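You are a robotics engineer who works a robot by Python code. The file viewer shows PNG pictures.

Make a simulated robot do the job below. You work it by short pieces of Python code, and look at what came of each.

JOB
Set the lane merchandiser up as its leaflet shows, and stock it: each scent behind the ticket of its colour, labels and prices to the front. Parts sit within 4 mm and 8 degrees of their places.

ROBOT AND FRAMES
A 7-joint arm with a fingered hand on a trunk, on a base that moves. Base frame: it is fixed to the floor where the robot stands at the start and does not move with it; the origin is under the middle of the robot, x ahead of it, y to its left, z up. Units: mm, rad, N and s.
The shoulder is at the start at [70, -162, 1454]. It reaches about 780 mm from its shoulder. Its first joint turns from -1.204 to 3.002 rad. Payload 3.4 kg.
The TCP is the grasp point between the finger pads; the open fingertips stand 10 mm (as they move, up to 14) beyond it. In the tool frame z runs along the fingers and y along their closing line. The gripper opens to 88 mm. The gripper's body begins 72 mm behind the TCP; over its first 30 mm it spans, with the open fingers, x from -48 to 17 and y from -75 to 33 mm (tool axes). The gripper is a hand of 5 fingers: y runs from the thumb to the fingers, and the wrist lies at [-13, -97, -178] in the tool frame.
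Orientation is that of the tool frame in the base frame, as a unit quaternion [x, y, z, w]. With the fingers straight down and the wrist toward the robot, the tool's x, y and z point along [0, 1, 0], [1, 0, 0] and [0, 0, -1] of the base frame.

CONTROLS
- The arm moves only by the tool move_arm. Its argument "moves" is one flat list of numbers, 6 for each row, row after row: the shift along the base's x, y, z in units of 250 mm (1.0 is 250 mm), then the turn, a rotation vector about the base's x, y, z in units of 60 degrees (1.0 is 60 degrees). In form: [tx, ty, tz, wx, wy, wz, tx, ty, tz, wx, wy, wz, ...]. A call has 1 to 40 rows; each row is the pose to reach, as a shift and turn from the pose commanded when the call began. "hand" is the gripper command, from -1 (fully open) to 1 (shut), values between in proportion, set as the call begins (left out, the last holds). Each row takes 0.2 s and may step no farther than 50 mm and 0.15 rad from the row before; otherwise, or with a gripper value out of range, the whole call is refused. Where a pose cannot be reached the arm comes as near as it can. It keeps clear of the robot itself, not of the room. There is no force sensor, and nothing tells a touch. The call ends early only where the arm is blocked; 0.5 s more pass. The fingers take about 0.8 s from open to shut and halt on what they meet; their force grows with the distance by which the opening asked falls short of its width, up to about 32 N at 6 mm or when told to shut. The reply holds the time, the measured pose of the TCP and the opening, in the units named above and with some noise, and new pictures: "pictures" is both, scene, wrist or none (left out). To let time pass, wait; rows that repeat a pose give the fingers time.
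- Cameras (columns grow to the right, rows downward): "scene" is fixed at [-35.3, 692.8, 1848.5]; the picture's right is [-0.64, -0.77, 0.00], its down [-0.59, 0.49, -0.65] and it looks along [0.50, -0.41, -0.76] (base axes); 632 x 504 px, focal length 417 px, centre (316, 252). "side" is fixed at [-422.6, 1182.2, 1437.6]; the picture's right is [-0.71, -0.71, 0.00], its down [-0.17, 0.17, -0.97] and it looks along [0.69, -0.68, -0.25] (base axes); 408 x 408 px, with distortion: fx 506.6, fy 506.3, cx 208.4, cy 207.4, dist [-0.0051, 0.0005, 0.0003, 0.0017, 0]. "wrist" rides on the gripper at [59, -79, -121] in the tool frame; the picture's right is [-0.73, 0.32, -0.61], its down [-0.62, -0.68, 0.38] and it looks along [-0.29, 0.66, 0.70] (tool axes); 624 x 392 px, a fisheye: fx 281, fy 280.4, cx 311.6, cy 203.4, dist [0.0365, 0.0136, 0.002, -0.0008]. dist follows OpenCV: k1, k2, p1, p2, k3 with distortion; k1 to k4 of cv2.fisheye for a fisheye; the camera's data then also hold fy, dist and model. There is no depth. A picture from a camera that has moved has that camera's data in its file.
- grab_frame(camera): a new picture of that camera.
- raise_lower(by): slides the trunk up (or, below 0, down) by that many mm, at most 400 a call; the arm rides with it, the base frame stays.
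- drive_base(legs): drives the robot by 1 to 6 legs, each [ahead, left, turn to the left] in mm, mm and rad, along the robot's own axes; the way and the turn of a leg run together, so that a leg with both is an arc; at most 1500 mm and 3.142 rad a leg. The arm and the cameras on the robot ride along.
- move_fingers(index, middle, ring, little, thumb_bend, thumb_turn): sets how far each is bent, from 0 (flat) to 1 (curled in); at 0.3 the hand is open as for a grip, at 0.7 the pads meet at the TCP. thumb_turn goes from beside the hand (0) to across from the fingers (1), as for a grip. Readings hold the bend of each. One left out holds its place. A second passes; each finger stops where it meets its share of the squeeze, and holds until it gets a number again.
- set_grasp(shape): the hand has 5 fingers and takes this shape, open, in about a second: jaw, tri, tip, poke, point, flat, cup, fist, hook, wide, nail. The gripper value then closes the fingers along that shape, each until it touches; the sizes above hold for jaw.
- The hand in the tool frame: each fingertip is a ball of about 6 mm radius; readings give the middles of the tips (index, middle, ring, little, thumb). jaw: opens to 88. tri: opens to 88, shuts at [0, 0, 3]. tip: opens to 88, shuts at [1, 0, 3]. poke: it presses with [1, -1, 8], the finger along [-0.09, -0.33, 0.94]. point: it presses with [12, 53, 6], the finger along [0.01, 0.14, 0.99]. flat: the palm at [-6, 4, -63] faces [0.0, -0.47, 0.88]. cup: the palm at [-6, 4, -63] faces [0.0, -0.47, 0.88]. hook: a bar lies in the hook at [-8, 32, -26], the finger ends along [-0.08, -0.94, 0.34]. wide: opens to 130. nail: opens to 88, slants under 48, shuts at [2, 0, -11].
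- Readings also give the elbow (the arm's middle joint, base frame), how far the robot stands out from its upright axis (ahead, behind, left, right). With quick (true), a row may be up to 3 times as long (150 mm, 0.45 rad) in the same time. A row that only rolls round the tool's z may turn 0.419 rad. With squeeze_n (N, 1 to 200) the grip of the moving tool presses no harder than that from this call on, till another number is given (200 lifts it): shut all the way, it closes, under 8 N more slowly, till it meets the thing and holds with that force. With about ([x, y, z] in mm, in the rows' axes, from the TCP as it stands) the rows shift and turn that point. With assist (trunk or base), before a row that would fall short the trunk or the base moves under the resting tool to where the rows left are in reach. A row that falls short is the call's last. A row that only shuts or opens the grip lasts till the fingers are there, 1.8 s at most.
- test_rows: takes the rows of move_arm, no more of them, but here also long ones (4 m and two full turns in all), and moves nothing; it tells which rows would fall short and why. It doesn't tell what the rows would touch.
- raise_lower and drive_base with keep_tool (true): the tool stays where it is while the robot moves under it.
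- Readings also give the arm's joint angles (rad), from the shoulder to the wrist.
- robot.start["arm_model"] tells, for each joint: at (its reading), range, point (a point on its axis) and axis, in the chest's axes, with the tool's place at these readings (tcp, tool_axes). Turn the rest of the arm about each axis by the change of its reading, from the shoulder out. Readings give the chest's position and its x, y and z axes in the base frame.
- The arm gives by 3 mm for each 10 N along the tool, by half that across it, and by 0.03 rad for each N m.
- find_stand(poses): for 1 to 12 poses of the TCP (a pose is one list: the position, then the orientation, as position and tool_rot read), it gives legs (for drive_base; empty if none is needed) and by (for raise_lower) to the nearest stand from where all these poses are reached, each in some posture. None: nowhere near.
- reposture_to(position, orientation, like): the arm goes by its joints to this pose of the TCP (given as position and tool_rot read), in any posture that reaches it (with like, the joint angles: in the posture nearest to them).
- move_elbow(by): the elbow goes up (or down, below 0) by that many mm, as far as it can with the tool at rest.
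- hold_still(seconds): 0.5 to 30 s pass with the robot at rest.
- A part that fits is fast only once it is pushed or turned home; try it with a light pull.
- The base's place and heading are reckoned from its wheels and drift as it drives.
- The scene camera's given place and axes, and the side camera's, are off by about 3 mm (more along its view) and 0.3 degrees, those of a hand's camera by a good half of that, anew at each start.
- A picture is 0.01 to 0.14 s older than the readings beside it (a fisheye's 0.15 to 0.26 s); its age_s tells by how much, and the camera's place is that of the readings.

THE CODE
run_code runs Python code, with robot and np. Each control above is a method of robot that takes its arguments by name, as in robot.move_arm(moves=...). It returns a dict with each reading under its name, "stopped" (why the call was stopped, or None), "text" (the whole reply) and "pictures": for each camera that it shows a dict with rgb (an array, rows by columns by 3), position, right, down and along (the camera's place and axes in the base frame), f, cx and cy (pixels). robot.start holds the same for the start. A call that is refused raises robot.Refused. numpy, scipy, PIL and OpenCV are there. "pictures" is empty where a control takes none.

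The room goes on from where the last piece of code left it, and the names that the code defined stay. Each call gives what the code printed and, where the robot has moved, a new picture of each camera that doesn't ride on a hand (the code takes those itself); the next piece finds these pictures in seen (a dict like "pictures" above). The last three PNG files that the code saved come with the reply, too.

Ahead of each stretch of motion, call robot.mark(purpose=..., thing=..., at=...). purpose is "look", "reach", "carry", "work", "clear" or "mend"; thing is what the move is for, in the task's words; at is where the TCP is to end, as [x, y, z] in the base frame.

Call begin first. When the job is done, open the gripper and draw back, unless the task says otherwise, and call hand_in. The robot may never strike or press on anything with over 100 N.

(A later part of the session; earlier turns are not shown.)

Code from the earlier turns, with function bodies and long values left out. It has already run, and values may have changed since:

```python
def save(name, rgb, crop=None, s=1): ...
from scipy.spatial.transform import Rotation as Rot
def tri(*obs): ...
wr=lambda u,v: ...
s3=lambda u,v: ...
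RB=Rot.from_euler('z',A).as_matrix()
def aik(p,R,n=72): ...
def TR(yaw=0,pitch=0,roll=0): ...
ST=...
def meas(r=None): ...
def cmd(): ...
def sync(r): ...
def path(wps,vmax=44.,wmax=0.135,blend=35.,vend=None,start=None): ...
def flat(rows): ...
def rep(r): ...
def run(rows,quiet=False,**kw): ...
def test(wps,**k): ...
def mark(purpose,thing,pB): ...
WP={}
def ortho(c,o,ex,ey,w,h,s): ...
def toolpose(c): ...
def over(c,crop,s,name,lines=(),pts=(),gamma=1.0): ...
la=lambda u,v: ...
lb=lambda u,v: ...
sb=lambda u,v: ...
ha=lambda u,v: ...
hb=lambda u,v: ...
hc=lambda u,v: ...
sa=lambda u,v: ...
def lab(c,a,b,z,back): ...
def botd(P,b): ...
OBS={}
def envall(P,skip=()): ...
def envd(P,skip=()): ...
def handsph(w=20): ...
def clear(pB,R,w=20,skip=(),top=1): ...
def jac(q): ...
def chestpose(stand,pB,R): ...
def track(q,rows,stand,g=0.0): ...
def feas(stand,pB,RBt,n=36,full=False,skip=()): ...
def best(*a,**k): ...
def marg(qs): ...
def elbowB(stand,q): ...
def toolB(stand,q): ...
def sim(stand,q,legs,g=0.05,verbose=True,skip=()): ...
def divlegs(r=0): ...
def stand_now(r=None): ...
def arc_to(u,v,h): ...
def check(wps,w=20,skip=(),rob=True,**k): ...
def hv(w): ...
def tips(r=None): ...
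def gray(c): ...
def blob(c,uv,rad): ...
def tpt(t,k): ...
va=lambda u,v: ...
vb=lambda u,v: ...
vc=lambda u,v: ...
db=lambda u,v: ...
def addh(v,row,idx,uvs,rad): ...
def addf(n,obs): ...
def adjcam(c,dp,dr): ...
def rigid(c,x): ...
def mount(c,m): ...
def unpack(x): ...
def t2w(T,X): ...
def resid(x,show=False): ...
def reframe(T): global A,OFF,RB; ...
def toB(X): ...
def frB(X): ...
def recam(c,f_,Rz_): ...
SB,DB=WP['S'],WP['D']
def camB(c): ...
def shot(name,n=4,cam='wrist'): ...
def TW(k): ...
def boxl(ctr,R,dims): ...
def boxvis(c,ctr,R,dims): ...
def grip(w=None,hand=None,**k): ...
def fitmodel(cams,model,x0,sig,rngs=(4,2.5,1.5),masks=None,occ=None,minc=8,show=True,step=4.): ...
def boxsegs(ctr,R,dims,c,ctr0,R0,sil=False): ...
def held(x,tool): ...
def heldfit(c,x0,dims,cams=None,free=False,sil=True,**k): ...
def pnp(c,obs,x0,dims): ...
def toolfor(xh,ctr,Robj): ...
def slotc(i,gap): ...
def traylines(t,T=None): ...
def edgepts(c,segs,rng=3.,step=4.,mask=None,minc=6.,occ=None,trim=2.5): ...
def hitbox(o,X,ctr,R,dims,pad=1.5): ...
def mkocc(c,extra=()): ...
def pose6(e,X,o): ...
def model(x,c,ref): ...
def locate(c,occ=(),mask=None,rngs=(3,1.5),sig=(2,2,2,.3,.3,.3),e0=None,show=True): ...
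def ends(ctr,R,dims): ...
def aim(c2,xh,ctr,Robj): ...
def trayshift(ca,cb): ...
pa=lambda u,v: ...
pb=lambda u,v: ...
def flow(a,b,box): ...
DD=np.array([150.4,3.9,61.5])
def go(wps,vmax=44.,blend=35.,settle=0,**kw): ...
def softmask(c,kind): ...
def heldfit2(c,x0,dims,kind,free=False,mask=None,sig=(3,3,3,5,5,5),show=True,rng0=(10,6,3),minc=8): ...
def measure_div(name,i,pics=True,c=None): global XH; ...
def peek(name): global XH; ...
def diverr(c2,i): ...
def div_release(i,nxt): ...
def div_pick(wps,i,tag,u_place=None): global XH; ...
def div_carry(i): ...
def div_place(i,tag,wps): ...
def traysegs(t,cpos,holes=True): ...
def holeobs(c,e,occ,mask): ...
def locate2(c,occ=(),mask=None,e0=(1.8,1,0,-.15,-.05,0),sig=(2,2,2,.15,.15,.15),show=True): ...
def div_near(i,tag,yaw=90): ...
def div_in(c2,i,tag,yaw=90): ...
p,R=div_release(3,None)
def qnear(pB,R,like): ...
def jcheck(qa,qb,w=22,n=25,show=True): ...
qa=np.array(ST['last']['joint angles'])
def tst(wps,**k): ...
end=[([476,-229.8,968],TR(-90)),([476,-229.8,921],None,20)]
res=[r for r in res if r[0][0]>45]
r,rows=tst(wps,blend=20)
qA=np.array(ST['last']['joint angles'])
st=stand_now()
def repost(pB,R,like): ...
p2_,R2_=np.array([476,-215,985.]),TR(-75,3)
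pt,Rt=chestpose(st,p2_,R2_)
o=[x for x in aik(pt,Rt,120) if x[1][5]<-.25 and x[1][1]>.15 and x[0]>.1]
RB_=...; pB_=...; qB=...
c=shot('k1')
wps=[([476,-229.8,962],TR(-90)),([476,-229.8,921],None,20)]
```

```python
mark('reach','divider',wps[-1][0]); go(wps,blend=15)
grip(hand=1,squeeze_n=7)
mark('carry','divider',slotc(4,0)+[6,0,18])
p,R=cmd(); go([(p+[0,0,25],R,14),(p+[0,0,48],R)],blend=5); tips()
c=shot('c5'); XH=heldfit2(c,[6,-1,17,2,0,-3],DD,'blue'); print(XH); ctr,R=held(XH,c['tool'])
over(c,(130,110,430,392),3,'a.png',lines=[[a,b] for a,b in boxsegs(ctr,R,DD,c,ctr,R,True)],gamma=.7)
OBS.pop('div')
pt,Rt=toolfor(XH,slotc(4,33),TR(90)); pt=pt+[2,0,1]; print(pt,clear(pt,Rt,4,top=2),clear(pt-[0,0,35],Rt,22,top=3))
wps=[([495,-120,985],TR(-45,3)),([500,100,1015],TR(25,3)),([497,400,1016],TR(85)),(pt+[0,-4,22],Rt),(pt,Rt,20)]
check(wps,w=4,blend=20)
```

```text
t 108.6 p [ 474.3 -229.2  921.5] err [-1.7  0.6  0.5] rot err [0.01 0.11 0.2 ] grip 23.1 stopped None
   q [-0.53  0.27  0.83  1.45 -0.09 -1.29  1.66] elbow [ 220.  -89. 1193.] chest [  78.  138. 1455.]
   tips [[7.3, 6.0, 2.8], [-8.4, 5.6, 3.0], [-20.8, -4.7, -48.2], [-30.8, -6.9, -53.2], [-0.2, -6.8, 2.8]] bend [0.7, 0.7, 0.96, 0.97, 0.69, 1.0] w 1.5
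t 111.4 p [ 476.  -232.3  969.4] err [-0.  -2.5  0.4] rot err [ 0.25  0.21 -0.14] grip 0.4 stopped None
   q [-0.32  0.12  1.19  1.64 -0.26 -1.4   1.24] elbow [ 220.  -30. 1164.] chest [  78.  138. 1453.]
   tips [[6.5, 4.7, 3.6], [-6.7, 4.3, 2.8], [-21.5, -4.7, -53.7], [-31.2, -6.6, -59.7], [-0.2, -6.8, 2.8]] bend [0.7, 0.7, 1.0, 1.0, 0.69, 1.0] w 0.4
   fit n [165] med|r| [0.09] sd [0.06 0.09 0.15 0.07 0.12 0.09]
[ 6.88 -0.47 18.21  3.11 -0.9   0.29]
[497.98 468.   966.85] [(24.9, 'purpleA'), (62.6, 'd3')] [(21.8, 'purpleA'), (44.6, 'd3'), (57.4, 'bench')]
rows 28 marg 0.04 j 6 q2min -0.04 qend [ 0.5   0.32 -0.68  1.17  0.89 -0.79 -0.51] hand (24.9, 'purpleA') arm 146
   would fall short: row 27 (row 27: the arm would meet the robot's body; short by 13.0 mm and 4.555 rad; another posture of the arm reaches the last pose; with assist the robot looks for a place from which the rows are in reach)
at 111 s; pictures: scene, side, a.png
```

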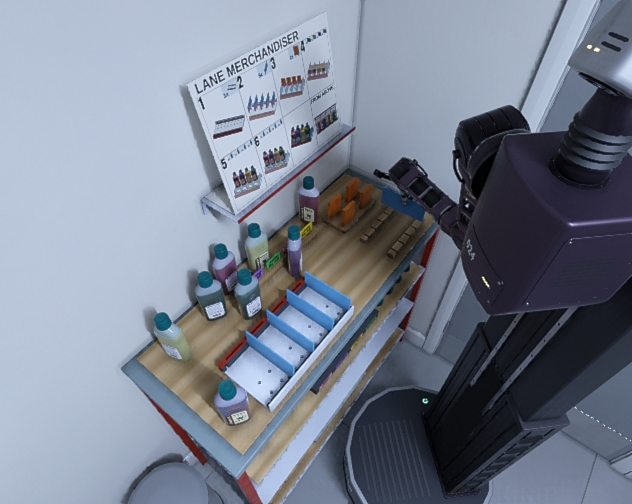

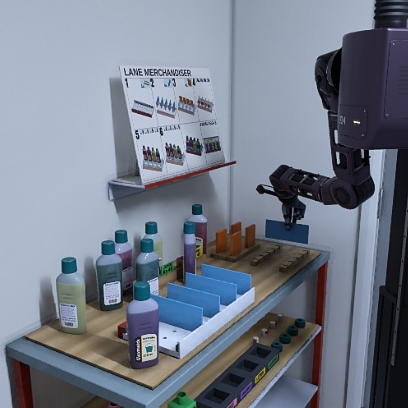

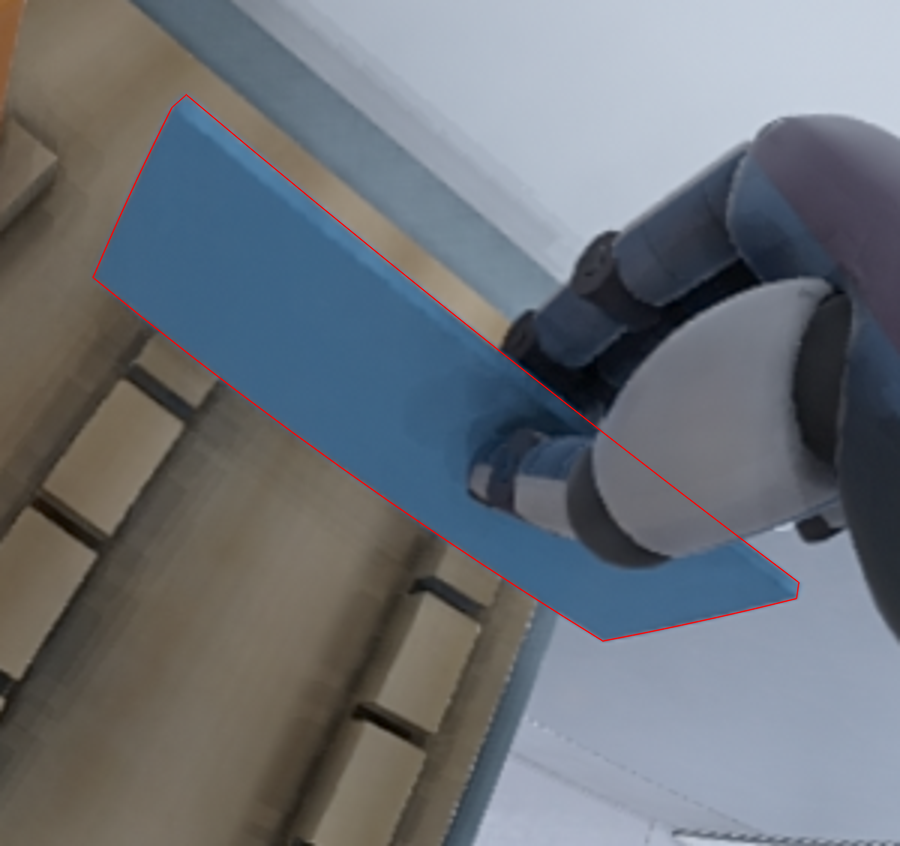

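```python
cands=[]
for v1,v2,y2 in ((-140,60,75),(-140,150,88),(-160,0,70),(-120,220,88),(-170,-40,60)):
    w_=[([495,v1,985],TR(-30,3)),([497,v2,1012],TR(y2,0)),([497,400,1016],TR(89)),(pt+[0,-4,22],Rt),(pt,Rt,20)]
    r,rows=tst(w_+[(pt-[0,0,37],Rt,10)],blend=20); print(v1,v2,y2,len(rows),r['text'].split('\n')[0][:170]); cands.append(w_)
```

```text
-140 60 75 38 would fall short: row 32 (row 32: the arm would meet the robot's body; short by 19.0 mm and 4.677 rad; another posture of the arm reaches the last pose; with assist the r
-140 150 88 38 would fall short: row 32 (row 32: the arm would meet the robot's body; short by 14.0 mm and 4.66 rad; another posture of the arm reaches the last pose; with assist the ro
-160 0 70 39 would fall short: row 33 (row 33: the arm would meet the robot's body; short by 15.0 mm and 4.66 rad; another posture of the arm reaches the last pose; with assist the ro
-120 220 88 36 would fall short: row 30 (row 30: the arm would meet the robot's body; short by 19.0 mm and 4.677 rad; another posture of the arm reaches the last pose; with assist the r
-170 -40 60 38 would fall short: row 32 (row 32: the arm would meet the robot's body; short by 22.0 mm and 4.712 rad; another posture of the arm reaches the last pose; with assist the r
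at 111 s; pictures: scene, side
```

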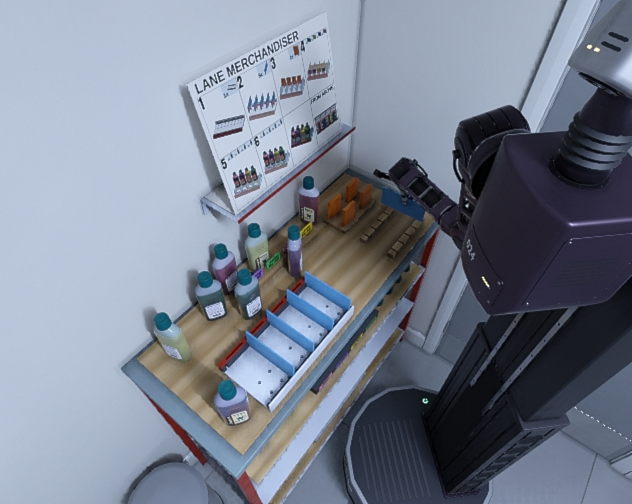

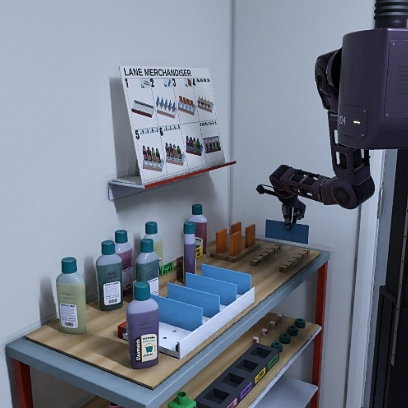

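```python
for v in (420,445,468):
    for z0 in (1016,985):
        w_=[([495,-120,985],TR(-45,3)),([500,100,1015],TR(25,3)),([497,380,1016],TR(85)),([498,v,z0],Rt),([498,v,930],Rt,20)]
        r,rows=tst(w_,blend=10); t_=r['text'].split('\n')[0]; print(v,z0,len(rows),t_[:150])
        if 'row ' in t_ and 'every' not in t_:
            k=int(t_.split('row ')[1].split(',')[0].split(' ')[0]); print('    at',rows[k-1][0])
w_=[([495,-120,985],TR(-45,3)),([500,100,1015],TR(25,3)),([497,400,1016],TR(85)),(pt+[0,-4,22],Rt),(pt,Rt,20),(pt-[0,0,37],Rt,10)]
rows=path(w_,blend=20)
for sub in (rows[::2]+[rows[-1]],rows[::3]+[rows[-1]],rows[:24]+[rows[-1]]):
    print(len(sub),robot.test_rows(moves=flat(sub))['text'].split('\n')[0][:150])
```

```text
420 1016 30 would fall short: row 26 (row 26: the arm would meet the robot's body; short by 11.0 mm and 4.695 rad; another posture of the arm reaches the last pos
    at [ 498.    420.   1002.22]
420 985 29 would fall short: row 26 (row 26: the arm would meet the robot's body; short by 13.0 mm and 4.573 rad; another posture of the arm reaches the last pos
    at [498.   419.97 975.9 ]
445 1016 31 would fall short: row 26 (row 26: the arm would meet the robot's body; short by 12.0 mm and 4.747 rad; another posture of the arm reaches the last pos
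    at [ 497.98  443.54 1011.9 ]
445 985 29 would fall short: row 26 (row 26: the arm would meet the robot's body; short by 15.0 mm and 4.625 rad; another posture of the arm reaches the last pos
    at [497.96 442.1  984.33]
468 1016 31 would fall short: row 27 (row 27: the arm would meet the robot's body; short by 11.0 mm and 4.73 rad; another posture of the arm reaches the last pose
    at [ 498.    468.   1004.05]
468 985 30 would fall short: row 27 (row 27: the arm would meet the robot's body; short by 12.0 mm and 4.59 rad; another posture of the arm reaches the last pose
    at [498.   467.98 975.42]
17 would fall short: row 14 (row 14: the arm would meet the robot's body; short by 25.0 mm and 4.625 rad; another posture of the arm reaches the last pos
12 would fall short: row 10, 11, 12 (row 10: the arm would meet the robot's body; short by 31.0 mm and 4.608 rad; another posture of the arm reaches the 
25 would fall short: row 25 (row 25: the arm would meet the robot's body; short by 70.0 mm and 4.66 rad; another posture of the arm reaches the last pose
at 111 s; pictures: scene, side
```

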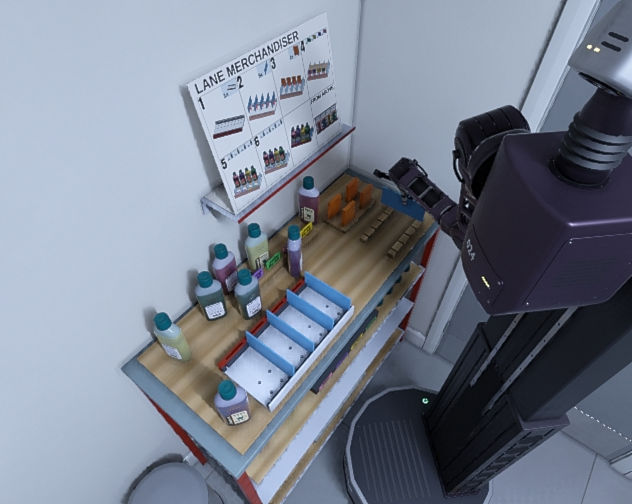

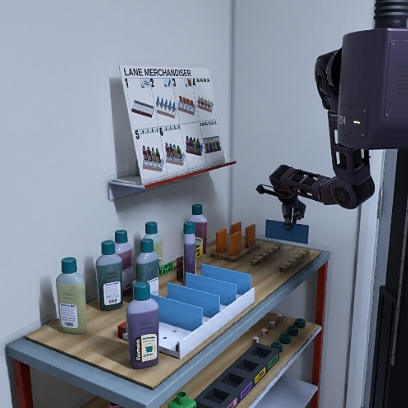

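```python
def flat(rows):
    out=[]; prev=np.zeros(3)
    for p,R in rows:
        rv=Rot.from_matrix(RB@R@ST['R'].T).as_rotvec(); n=np.linalg.norm(rv)
        if n>1e-6:
            alt=rv/n*(n-2*np.pi)
            if np.linalg.norm(alt-prev)<np.linalg.norm(rv-prev): rv=alt
        prev=rv; out+=list((frB(p)-ST['p'])/250)+list(rv/np.radians(60))
    return [float(x) for x in out]
r,rows=tst(wps+[(pt-[0,0,37],Rt,10)],blend=20); print(r['text'].split('\n')[0])
# clearance of the carried divider
def objclear(rows,xh,dims,skip=()):
    g=np.array([[a,0,b] for a in np.linspace(-.5,.5,7) for b in (-.5,0,.5)])*dims; out=[]
    for p_,R_ in rows:
        ctr,Ro=held(xh,(p_,R_)); d=envall(ctr+g@Ro.T,skip); out.append(min((round(float(v.min()),1),k) for k,v in d.items()))
    return min(out)
print(objclear(path(wps,blend=20),XH,DD))
if 'every' in r['text']:
    go(wps,blend=20,settle=2)
    c2=measure_div('d4a',4)
```

```text
every row is in reach
(16.2, 'd0')
t 118.5 p [498.7 467.9 965.6] err [ 0.7 -0.1 -1.3] rot err [-0.15 -0.16  0.02] grip 1.3 stopped None
   q [ 0.51  0.35 -0.73  1.18  0.9  -0.76 -0.48] elbow [ 416.  126. 1207.] chest [  78.  141. 1454.]
   fit n [148] med|r| [0.1] sd [0.08 0.1  0.18 0.08 0.15 0.1 ]
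   holes 5 rms 0.15 [ 3.11  0.73 -1.56 -0.15 -0.07  0.01]
   fit n [129] med|r| [0.11] sd [0.4  0.44 0.28 0.12 0.11 0.05]
   tray seen off by [ 2.98  0.81 -1.06 -0.18 -0.13  0.02]
   XH [ 6.41 -0.36 18.69  2.03 -3.13 -2.01] | rear [ 2.55 -3.21 30.63] front [ 0.23  2.63 36.77] lean 1.14 | tool-cmd [-2.31 -1.04  0.15] [-0.01 -0.03  0.01]
at 118 s; pictures: scene, side, a.png
```

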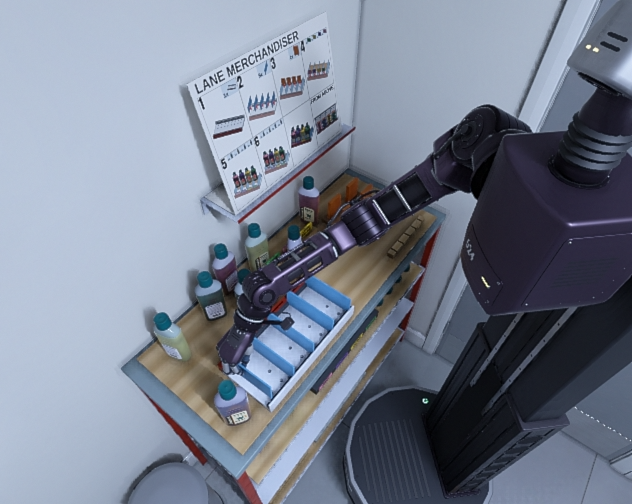

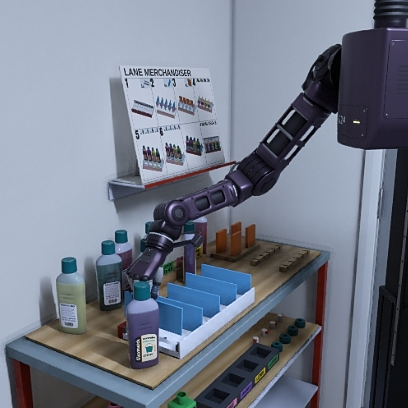

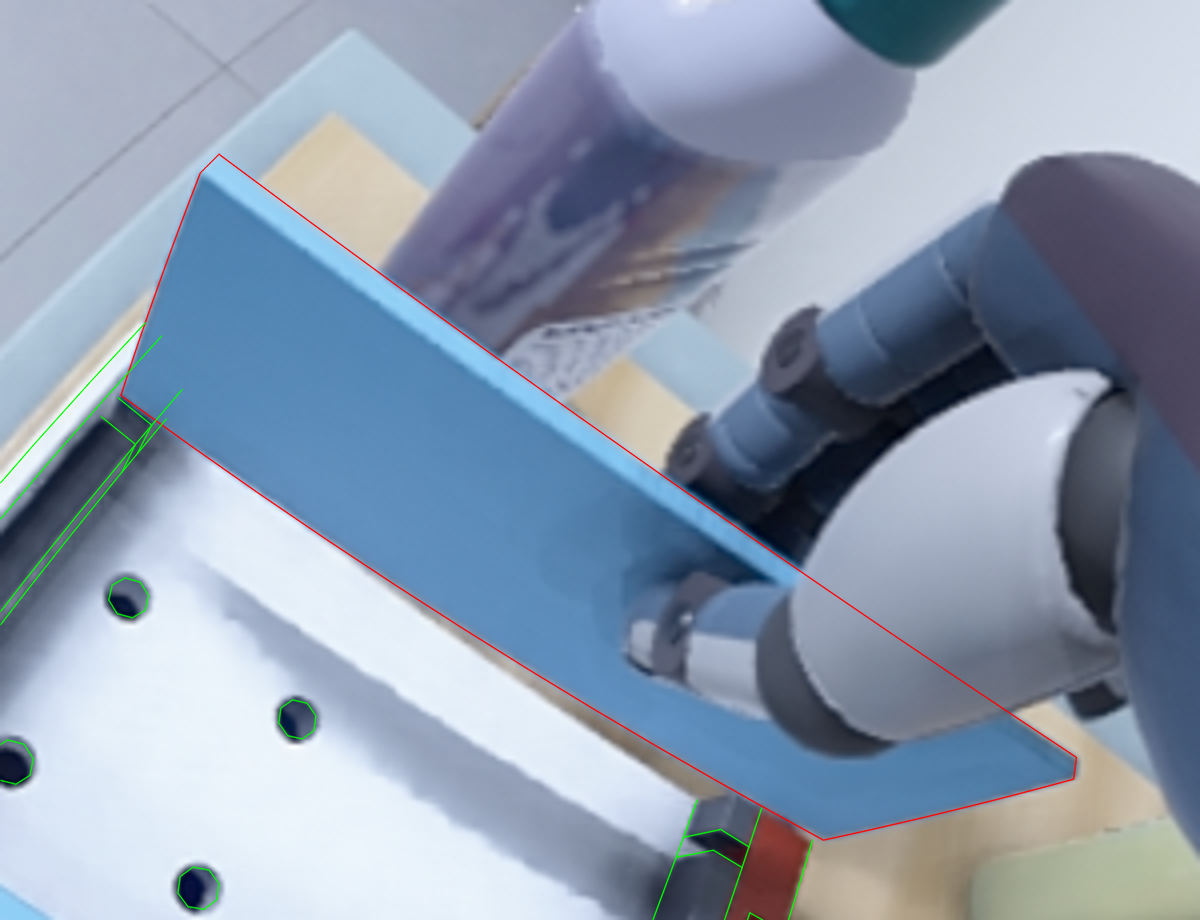

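```python
def div_finish(i,tag):
    c2=div_near(i,tag); r_,f_=diverr(c2,i)
    if max(abs(r_[1]),abs(f_[1]))>2.5 or min(r_[2],f_[2])<14.5 or abs(r_[2]-f_[2])>2.5: print('not aligned'); return False
    c2,ok,zb=div_in(c2,i,tag)
    if not ok: print('not in'); return False
    p,R=cmd(); p=p-[0,0,zb]; mark('work','divider',p)
    run([(p+[0,0,d],R) for d in (4,0,-2.5)]); return True
ok=div_finish(4,'d4'); print(ok)
```

```text
fit n [150] med|r| [0.11] sd [0.08 0.1  0.18 0.08 0.15 0.1 ]
   holes 5 rms 0.145 [ 3.11  0.73 -1.55 -0.15 -0.07  0.01]
   fit n [129] med|r| [0.11] sd [0.4  0.44 0.28 0.12 0.11 0.05]
   tray seen off by [ 2.98  0.83 -1.06 -0.18 -0.13  0.02]
   XH [ 6.41 -0.36 18.7   2.04 -3.14 -2.01] | rear [ 2.55 -3.23 30.63] front [ 0.24  2.62 36.78] lean 1.13 | tool-cmd [-2.32 -1.05  0.16] [-0.   -0.03  0.02]
   fit n [155] med|r| [0.08] sd [0.09 0.1  0.18 0.07 0.18 0.1 ]
   holes 5 rms 0.36 [ 2.25  0.47 -0.83 -0.15 -0.06  0.05]
   fit n [110] med|r| [0.14] sd [0.42 0.44 0.3  0.13 0.13 0.07]
   tray seen off by [ 2.52  0.19  0.69 -0.15 -0.01  0.09]
   XH [ 6.35 -0.35 18.53  1.85 -3.37 -2.01] | rear [ 3.04  1.34 16.58] front [ 0.96  0.88 17.36] lean 0.27 | tool-cmd [-2.07 -0.34 -0.53] [ 0.08 -0.09 -0.15]
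   fit n [152] med|r| [0.08] sd [0.08 0.1  0.17 0.08 0.21 0.12]
   holes 5 rms 0.445 [ 2.45  1.99 -2.6  -0.13 -0.06  0.04]
   fit n [107] med|r| [0.12] sd [0.4  0.42 0.29 0.13 0.12 0.07]
   tray seen off by [ 2.63  1.85 -1.39 -0.13 -0.03  0.05]
   XH [ 5.85 -0.74 16.43  2.91 -3.74 -4.47] | rear [ 0.46 -3.17 13.73] front [-1.74  2.85 14.31] lean -0.65 | tool-cmd [-3.   -0.4   3.41] [ 0.42  0.07 -0.18]
not in
False
at 122 s; pictures: scene, side, a.png
```

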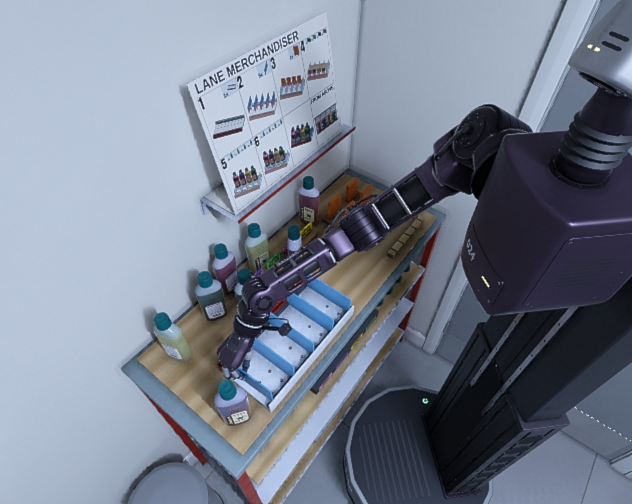

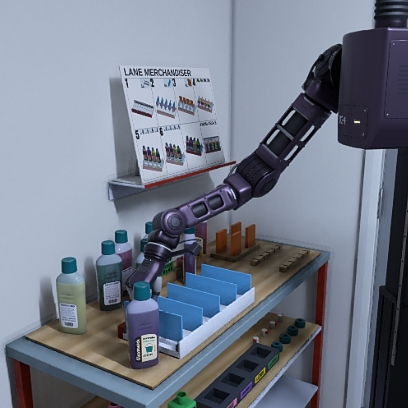

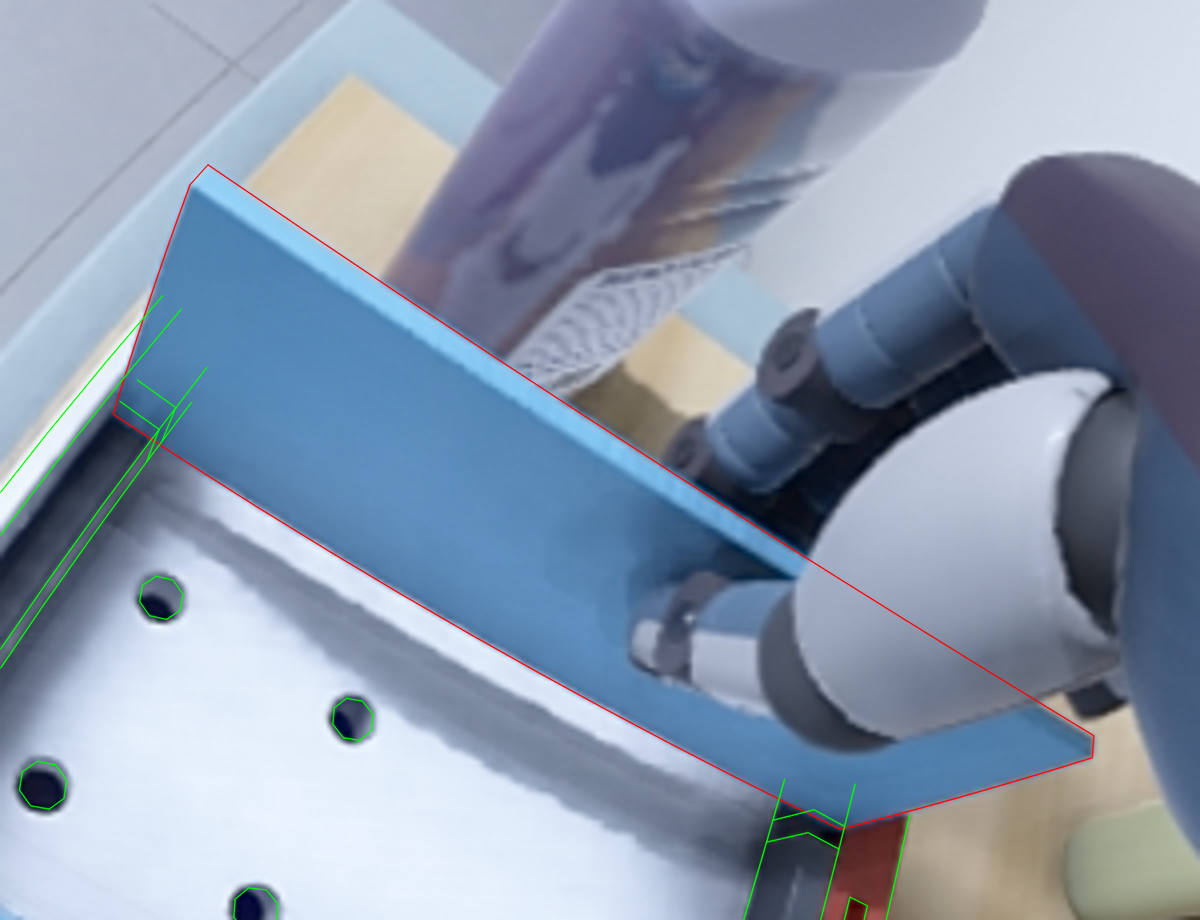

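```python
mark('mend','divider',cmd()[0]+[0,0,10])
p,R=cmd(); run([(p+[.3,0,5],R),(p+[.6,0,10.5],R),(p+[.6,0,10.5],R),(p+[.6,0,10.5],R)],quiet=True)
c2=measure_div('d4e',4,False); r_,f_=diverr(c2,4)
if max(abs(r_[1]-.7),abs(f_[1]-.3))>1.6:
    pt,Rt=aim(c2,XH,slotc(4,16.5)+[0,.5,0],TR(90-.15)); run([(pt,Rt)]*3,quiet=True)
    c2=measure_div('d4f',4,False); r_,f_=diverr(c2,4)
if max(abs(r_[1]-.7),abs(f_[1]-.3))<1.6:
    mark('carry','divider',slotc(4,0)+[6,0,18])
    c2,ok,zb=div_in(c2,4,'d4g'); print(ok)
```

```text
fit n [152] med|r| [0.09] sd [0.09 0.09 0.18 0.07 0.19 0.1 ]
   holes 5 rms 0.23 [ 2.31 -0.1  -1.18 -0.16 -0.06 -0.01]
   fit n [113] med|r| [0.14] sd [0.44 0.44 0.3  0.13 0.13 0.07]
   tray seen off by [ 2.44 -0.3  -0.03 -0.15 -0.02 -0.06]
   XH [ 5.92 -0.79 17.48  2.47 -4.13 -5.13] | rear [ 1.4  -6.35 19.27] front [-0.89  1.45 20.89] lean -0.56 | tool-cmd [-2.78 -2.61  0.02] [ 0.05  0.08 -0.15]
   fit n [153] med|r| [0.08] sd [0.09 0.09 0.16 0.07 0.19 0.11]
   holes 5 rms 0.305 [ 1.76  1.56 -2.82 -0.13 -0.05  0.01]
   fit n [109] med|r| [0.14] sd [0.39 0.47 0.3  0.14 0.12 0.08]
   tray seen off by [ 1.76  1.23 -1.55 -0.09 -0.05 -0.04]
   XH [ 6.18 -0.54 16.86  2.59 -3.38 -3.38] | rear [ 0.56  3.43 18.89] front [-1.58 -0.7  17.02] lean 0.11 | tool-cmd [-2.74 -2.09  0.83] [ 0.3  -0.01  0.15]
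at 123 s; pictures: scene, side
```

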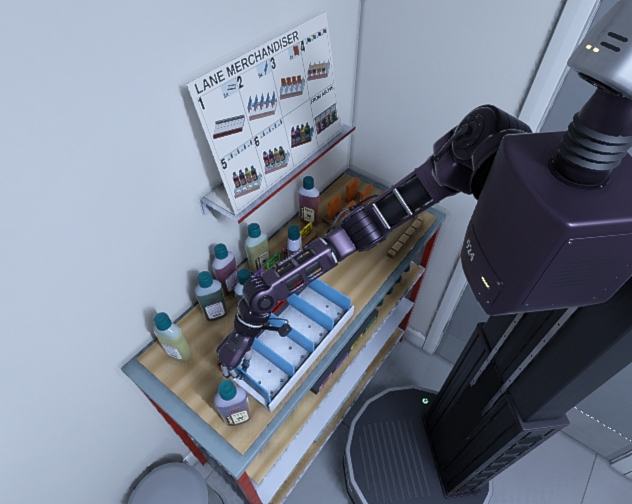

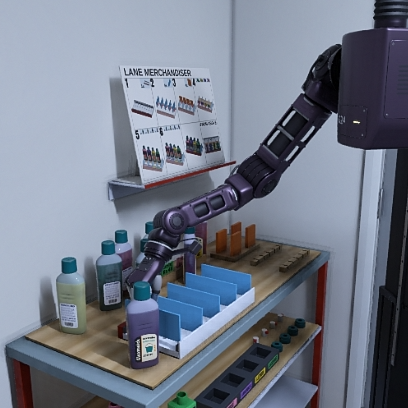

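```python
for it in range(3):
    pt,Rt=aim(c2,XH,slotc(4,16.5)+[.5,.5,0],TR(90-.15)); run([(pt,Rt)]*3,quiet=True); tips()
    x0=XH.copy(); c2=measure_div('d4h',4,False); r_,f_=diverr(c2,4)
    if max(abs(r_[1]-.7),abs(f_[1]-.3))<1.3 and np.abs(XH-x0)[3:].max()<.8:
        mark('carry','divider',slotc(4,0)+[6,0,18])
        c2,ok,zb=div_in(c2,4,'d4i'); print(ok); break
```

```text
tips [[7.0, 5.2, 2.3], [-7.8, 6.1, 3.2], [-20.3, -4.1, -54.8], [-31.3, -4.7, -58.9], [-0.1, -7.2, 1.3]] bend [0.7, 0.7, 1.0, 1.0, 0.69, 1.0] w 1.4
   fit n [154] med|r| [0.07] sd [0.09 0.09 0.15 0.07 0.18 0.1 ]
   holes 5 rms 0.43 [ 2.95  0.76 -1.83 -0.15 -0.07  0.04]
   fit n [109] med|r| [0.14] sd [0.41 0.44 0.32 0.13 0.13 0.1 ]
   tray seen off by [ 3.13  0.51 -0.32 -0.14 -0.05  0.1 ]
   XH [ 6.2  -0.53 16.92  2.63 -3.47 -3.36] | rear [ 1.53  1.19 16.04] front [-0.55 -0.31 16.13] lean -0.32 | tool-cmd [-2.73 -1.97  0.46] [ 0.02  0.06 -0.26]
   fit n [155] med|r| [0.08] sd [0.08 0.1  0.19 0.08 0.2  0.12]
   holes 5 rms 0.25 [ 1.81  0.79 -2.59 -0.15 -0.05  0.03]
   fit n [108] med|r| [0.14] sd [0.38 0.41 0.29 0.13 0.12 0.08]
   tray seen off by [ 1.88  0.53 -0.96 -0.16 -0.04  0.02]
   XH [ 6.34 -0.5  16.67  2.9  -1.92 -3.  ] | rear [ 0.2   0.93 10.66] front [-1.96  0.11  5.81] lean -0.13 | tool-cmd [-2.01 -1.99  0.39] [ 0.12  0.34 -0.1 ]
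True
at 125 s; pictures: scene, side, a.png
```

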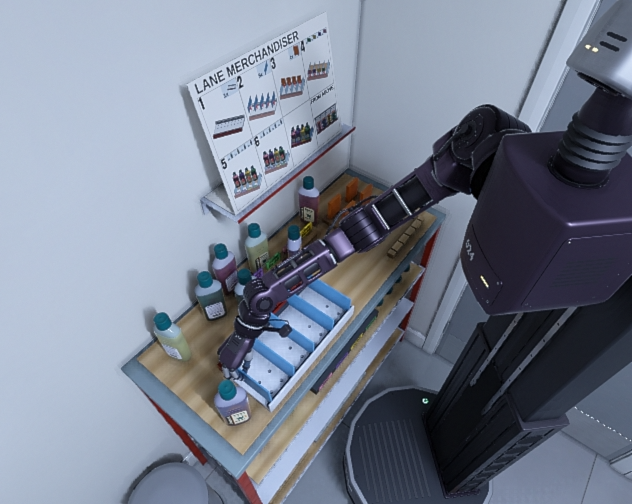

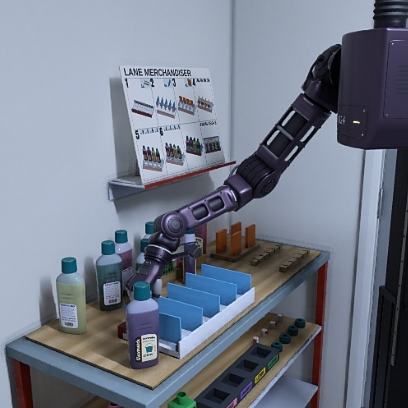

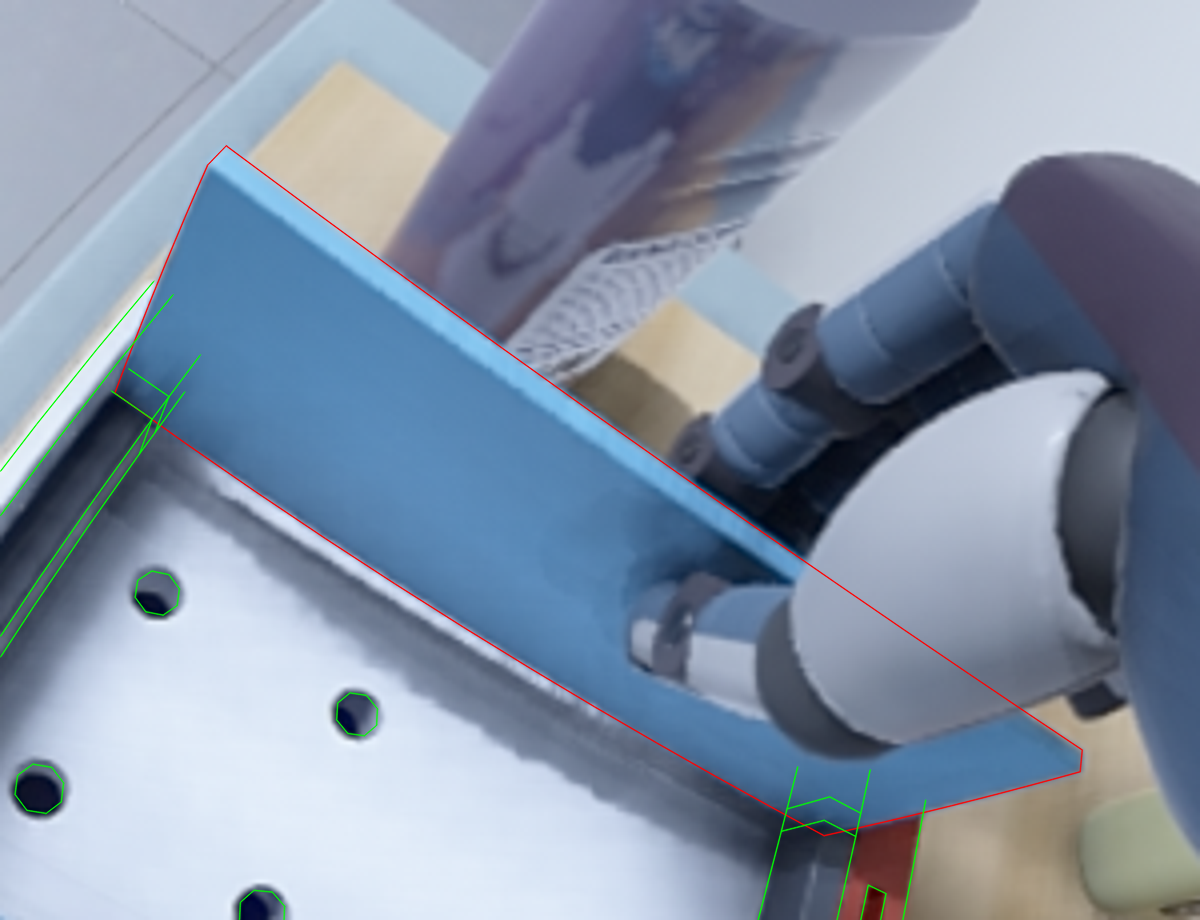

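```python
p,R=cmd(); p=p+[.7,0,-zb]; mark('work','divider',p)
run([(p+[0,0,d],R) for d in (4,0,-2.5,-2.5)]); c2=measure_div('d4j',4)
```

```text
t 126.1 p [497.2 470.  931.1] err [-1.8 -0.4  3. ] rot err [ 0.05  0.24 -0.1 ] grip 2.3 stopped None
   q [ 0.53  0.27 -0.72  0.96  1.   -0.67 -0.59] elbow [ 404.  147. 1204.] chest [  78.  140. 1453.]
   fit n [145] med|r| [0.13] sd [0.1  0.11 0.19 0.09 0.24 0.16]
   holes 5 rms 0.25 [ 2.37  0.61 -2.54 -0.15 -0.06  0.04]
   fit n [109] med|r| [0.14] sd [0.35 0.39 0.27 0.13 0.11 0.08]
   tray seen off by [ 2.57  0.27 -0.76 -0.16 -0.02  0.12]
   XH [ 5.86 -1.04 16.39  5.01 -4.1  -2.99] | rear [ 0.84  0.47 -0.41] front [-1.24 -0.25  0.36] lean -2.24 | tool-cmd [-3.64 -0.7   2.64] [ 0.19  0.32 -0.07]
at 126 s; pictures: scene, side, a.png
```

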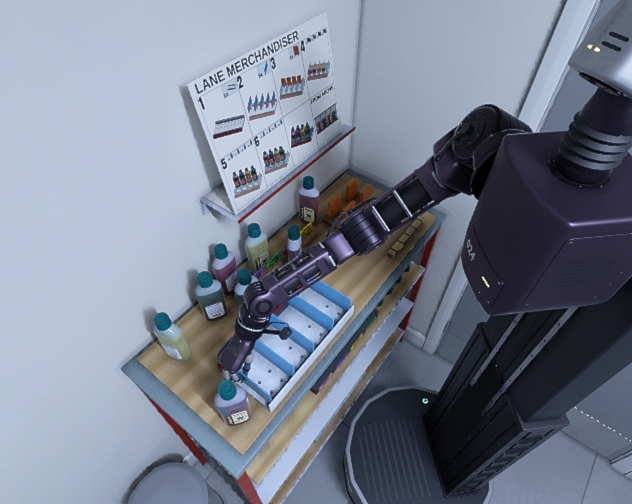

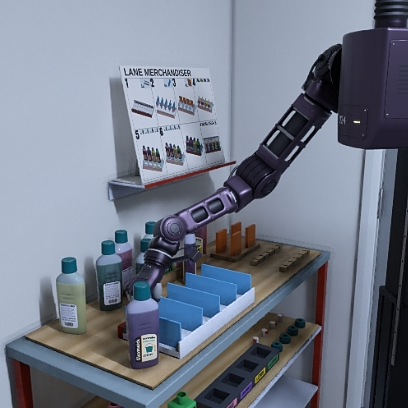

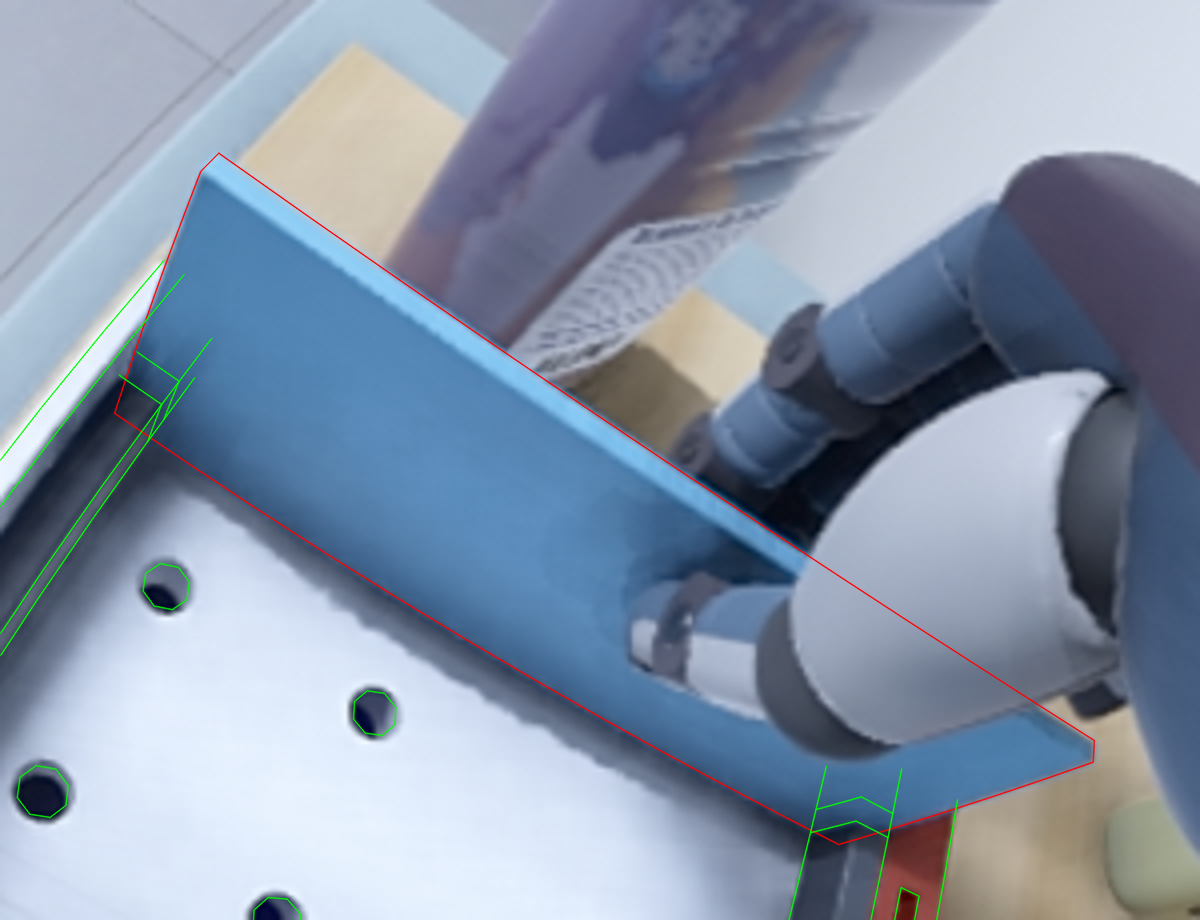

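```python
k1=WP['k1']; c1=WP['c1']
obs={'A top near +v':[(k1,wr(420,228)),(SB,s3(520,408))],'A top far +v':[(k1,wr(428,219)),(SB,s3(500,398))],'A top near -v':[(k1,wr(531,268)),(SB,s3(606,338))],'A bot near +v':[(k1,wr(373,322)),(SB,s3(510,533))],'A bot near -v':[(k1,wr(469,347)),(SB,s3(596,455))],
'C top far +v':[(k1,wr(608,281)),(c1,lb(66,581)),(SB,s3(640,256))],'C top near -v':[(k1,wr(676,322)),(c1,lb(250,452)),(SB,s3(742,203))],'C top far -v':[(k1,wr(675,308)),(c1,lb(223,428))],'C bot near +v':[(k1,wr(534,357)),(c1,lb(146,668)),(SB,s3(652,391))],'C bot near -v':[(k1,wr(605,379)),(c1,lb(253,545))],
'D top far -v':[(k1,wr(652,241)),(c1,lb(97,304)),(SB,s3(616,140))],'B top far +v':[(k1,wr(430,147)),(SB,s3(385,338))],'B top near -v':[(k1,wr(520,195)),(SB,s3(490,278))]}
for n,o in obs.items(): print(n,*tri(*o))
PD=np.array([9.,56,72]); PC={'A':[614,-125],'B':[669,-125],'C':[614,-225],'D':[669,-225]}
over(k1,(160,60,360,215),7,'a.png',lines=sum([boxvis(k1,[u,v,917],np.eye(3),PD) for u,v in PC.values()],[]),gamma=.6);
```

```text
A top near +v [611.62 -99.76 944.2 ] [0.37 1.3 ]
A top far +v [ 625.13 -105.85  938.91] [0.24 0.81]
A top near -v [ 612.31 -160.16  940.88] [0.02 0.07]
A bot near +v [ 613.12 -104.13  869.87] [0.42 1.28]
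A bot near -v [ 612.19 -163.3   868.08] [0.41 1.15]
C top far +v [ 614.23 -197.75  952.81] [4.81 2.29 2.31]
C top near -v [ 606.75 -254.07  946.12] [2.58 1.35 1.05]
C top far -v [ 615.6  -253.03  948.9 ] [3.19 1.82]
C bot near +v [ 605.42 -197.41  882.68] [1.19 0.54 1.47]
C bot near -v [ 605.44 -252.98  878.99] [2.51 1.7 ]
D top far -v [ 670.58 -252.98  948.61] [2.6  1.39 0.46]
B top far +v [ 680.95 -105.62  939.4 ] [0.22 0.67]
B top near -v [ 669.39 -160.95  939.31] [0.12 0.34]
at 126 s; pictures: a.png
```

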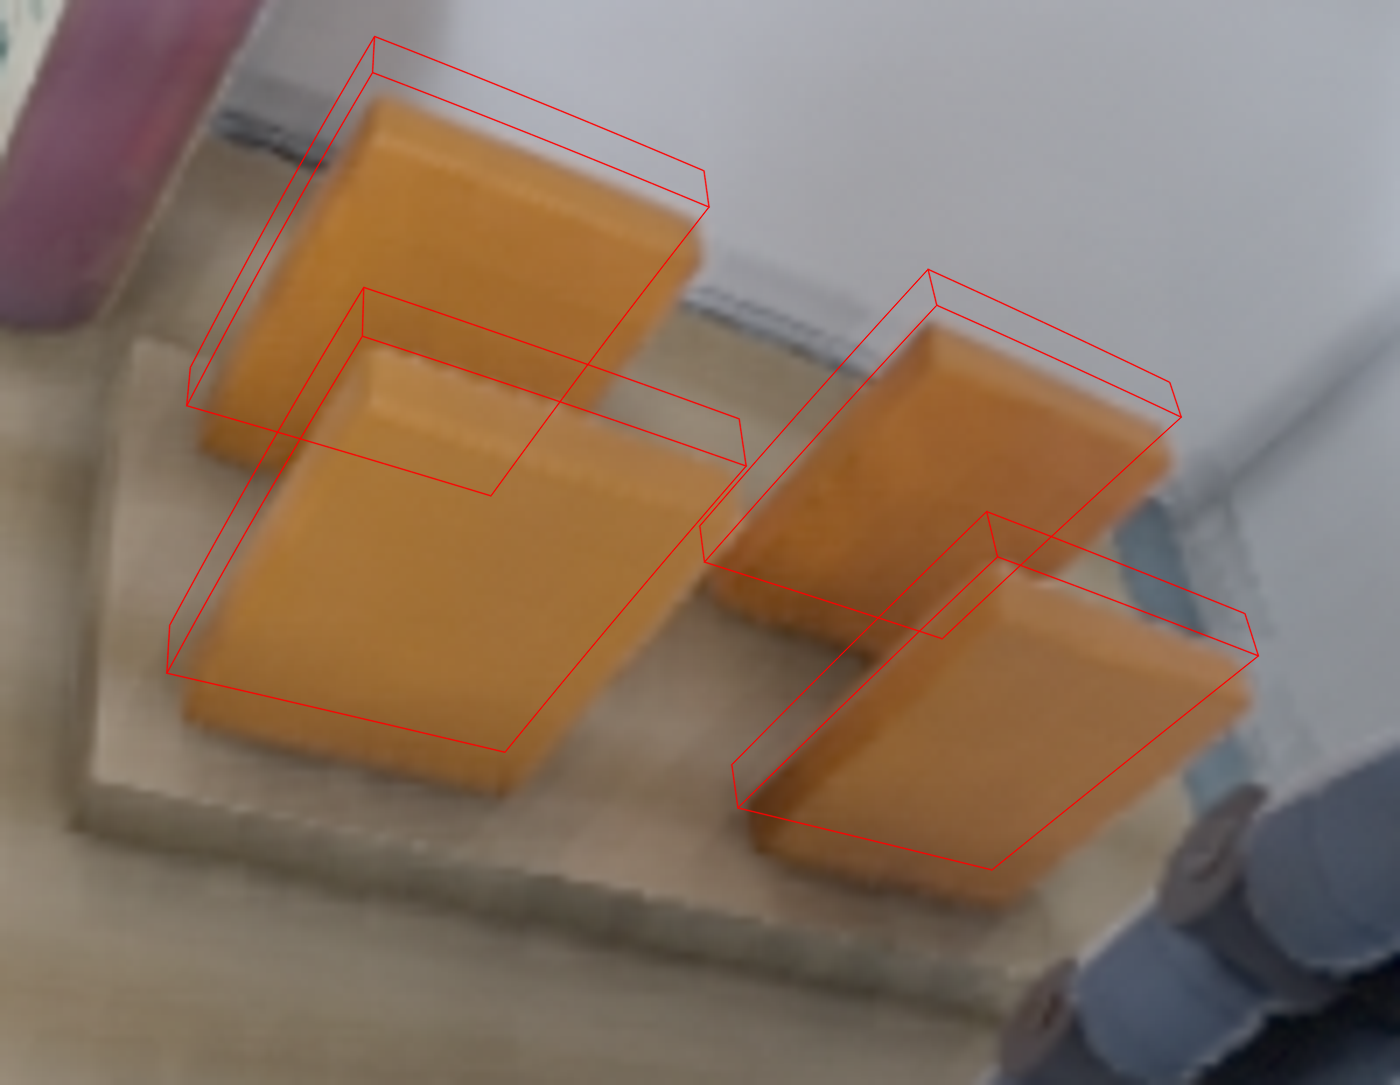

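```python
p,R=div_release(4,None)
OBS.pop('push'); PC={'A':[611,-126],'B':[666,-126],'C':[611,-226],'D':[666,-226]}
for k,(u,v) in PC.items(): OBS['p'+k]=((u-6,v-28,881),(u+6,v+28,951))
OBS['rack']=((425,-290,865),(540,-92,882))
wps=[(p+[0,-2,48],R,30),([500,330,1000],TR(75,3)),([540,20,990],TR(15,5)),([609,-126,978],TR(0))]
check(wps,w=26,skip=('d4',),blend=20)
for k,v in (('A',429),('D',195),('B',351)):
    u0,v0=PC[k]; w_=wps[:-1]+[([u0,v0,978],TR(0)),([u0,v0,938],None),([u0,v0,975],None),([560,v0+80,1000],TR(0,10)),([500,100,1025],TR(0,15)),([485,v,1020],TR(0,10)),([473,v,975],TR(0)),([473,v,938],None)]
    r,rows=tst(w_,blend=10); print(k,v,r['text'].split('\n')[0][:200])
```

```text
tips [[7.5, 17.2, 4.2], [-8.2, 15.8, 2.5], [-20.3, -4.7, -47.8], [-30.4, -6.0, -53.9], [-0.3, -18.8, 3.1]] bend [0.59, 0.61, 0.96, 0.97, 0.6, 1.0] w 20.9
rows 18 marg 0.25 j 1 q2min 0.3 qend [-0.9   0.82  0.44  1.51  0.55 -0.44  0.8 ] hand (19.2, 'pA') arm 131
   every row is in reach
A 429 every row is in reach
D 195 every row is in reach
B 351 every row is in reach
at 128 s; pictures: scene, side
```

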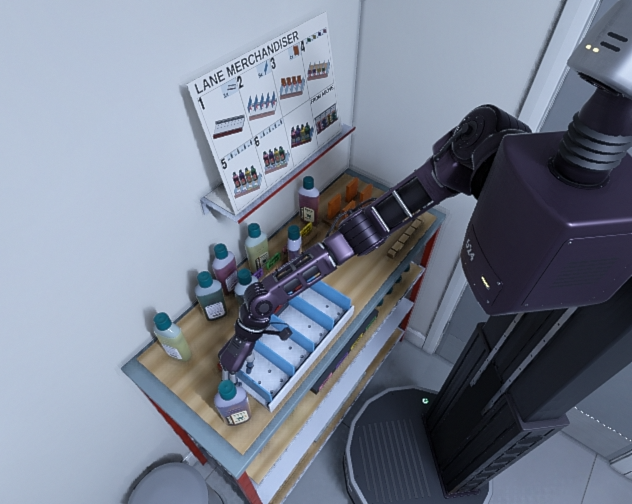

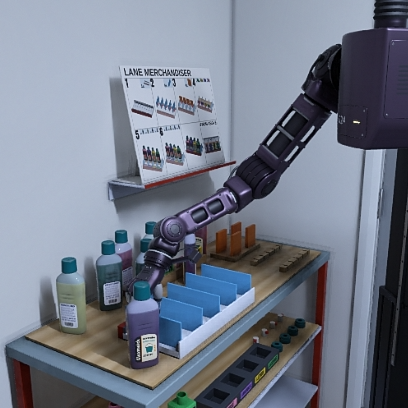

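```python
mark('reach','back stop',[611,-126,938])
go(wps,blend=20,settle=2,hand=hv(28))
c=shot('pa1',5)
PD=np.array([56.,11,69])
def worldfit(cams,ctr,R,dims,kind,mask,free=False,occ=None,rng0=(8,5,3),sig=(4,4,4,2,2,3),sil=True):
    def pose(x): return np.array(ctr)+x[:3],Rot.from_rotvec(np.radians(x[3:6])).as_matrix()@R
    def model(x,cc,ref):
        a,Ra=pose(x); a0,R0=pose(ref); return boxsegs(a,Ra,x[6:9] if len(x)>6 else dims,cc,a0,R0,sil)
    ms=[mask if cc.get('model')=='fisheye' else None for cc in cams]
    x=np.zeros(6)
    if kind: x=fitmodel([softmask(cc,kind) for cc in cams],model,x,sig,rngs=rng0,masks=ms,minc=40,show=False,occ=occ)
    x=fitmodel(cams,model,list(x)+(list(dims) if free else []),list(sig)+([2,2,3] if free else []),rngs=(2,1.5),masks=ms,occ=occ,step=3)
    return pose(x)+(x,)
over(c,(180,120,420,340),6,'a.png',lines=sum([boxvis(c,[u,v,915.5],TR(0),PD) for u,v in PC.values()],[]),gamma=.6);
```

```text
t 132.0 p [ 606.7 -128.7  981.8] err [-2.3 -2.7  3.8] rot err [0.   0.   0.08] grip 26.8 stopped None
   q [-0.86  0.76  0.5   1.52  0.62 -0.49  0.64] elbow [ 290. -189. 1292.] chest [  78.  138. 1453.]
at 132 s; pictures: scene, side, a.png
```

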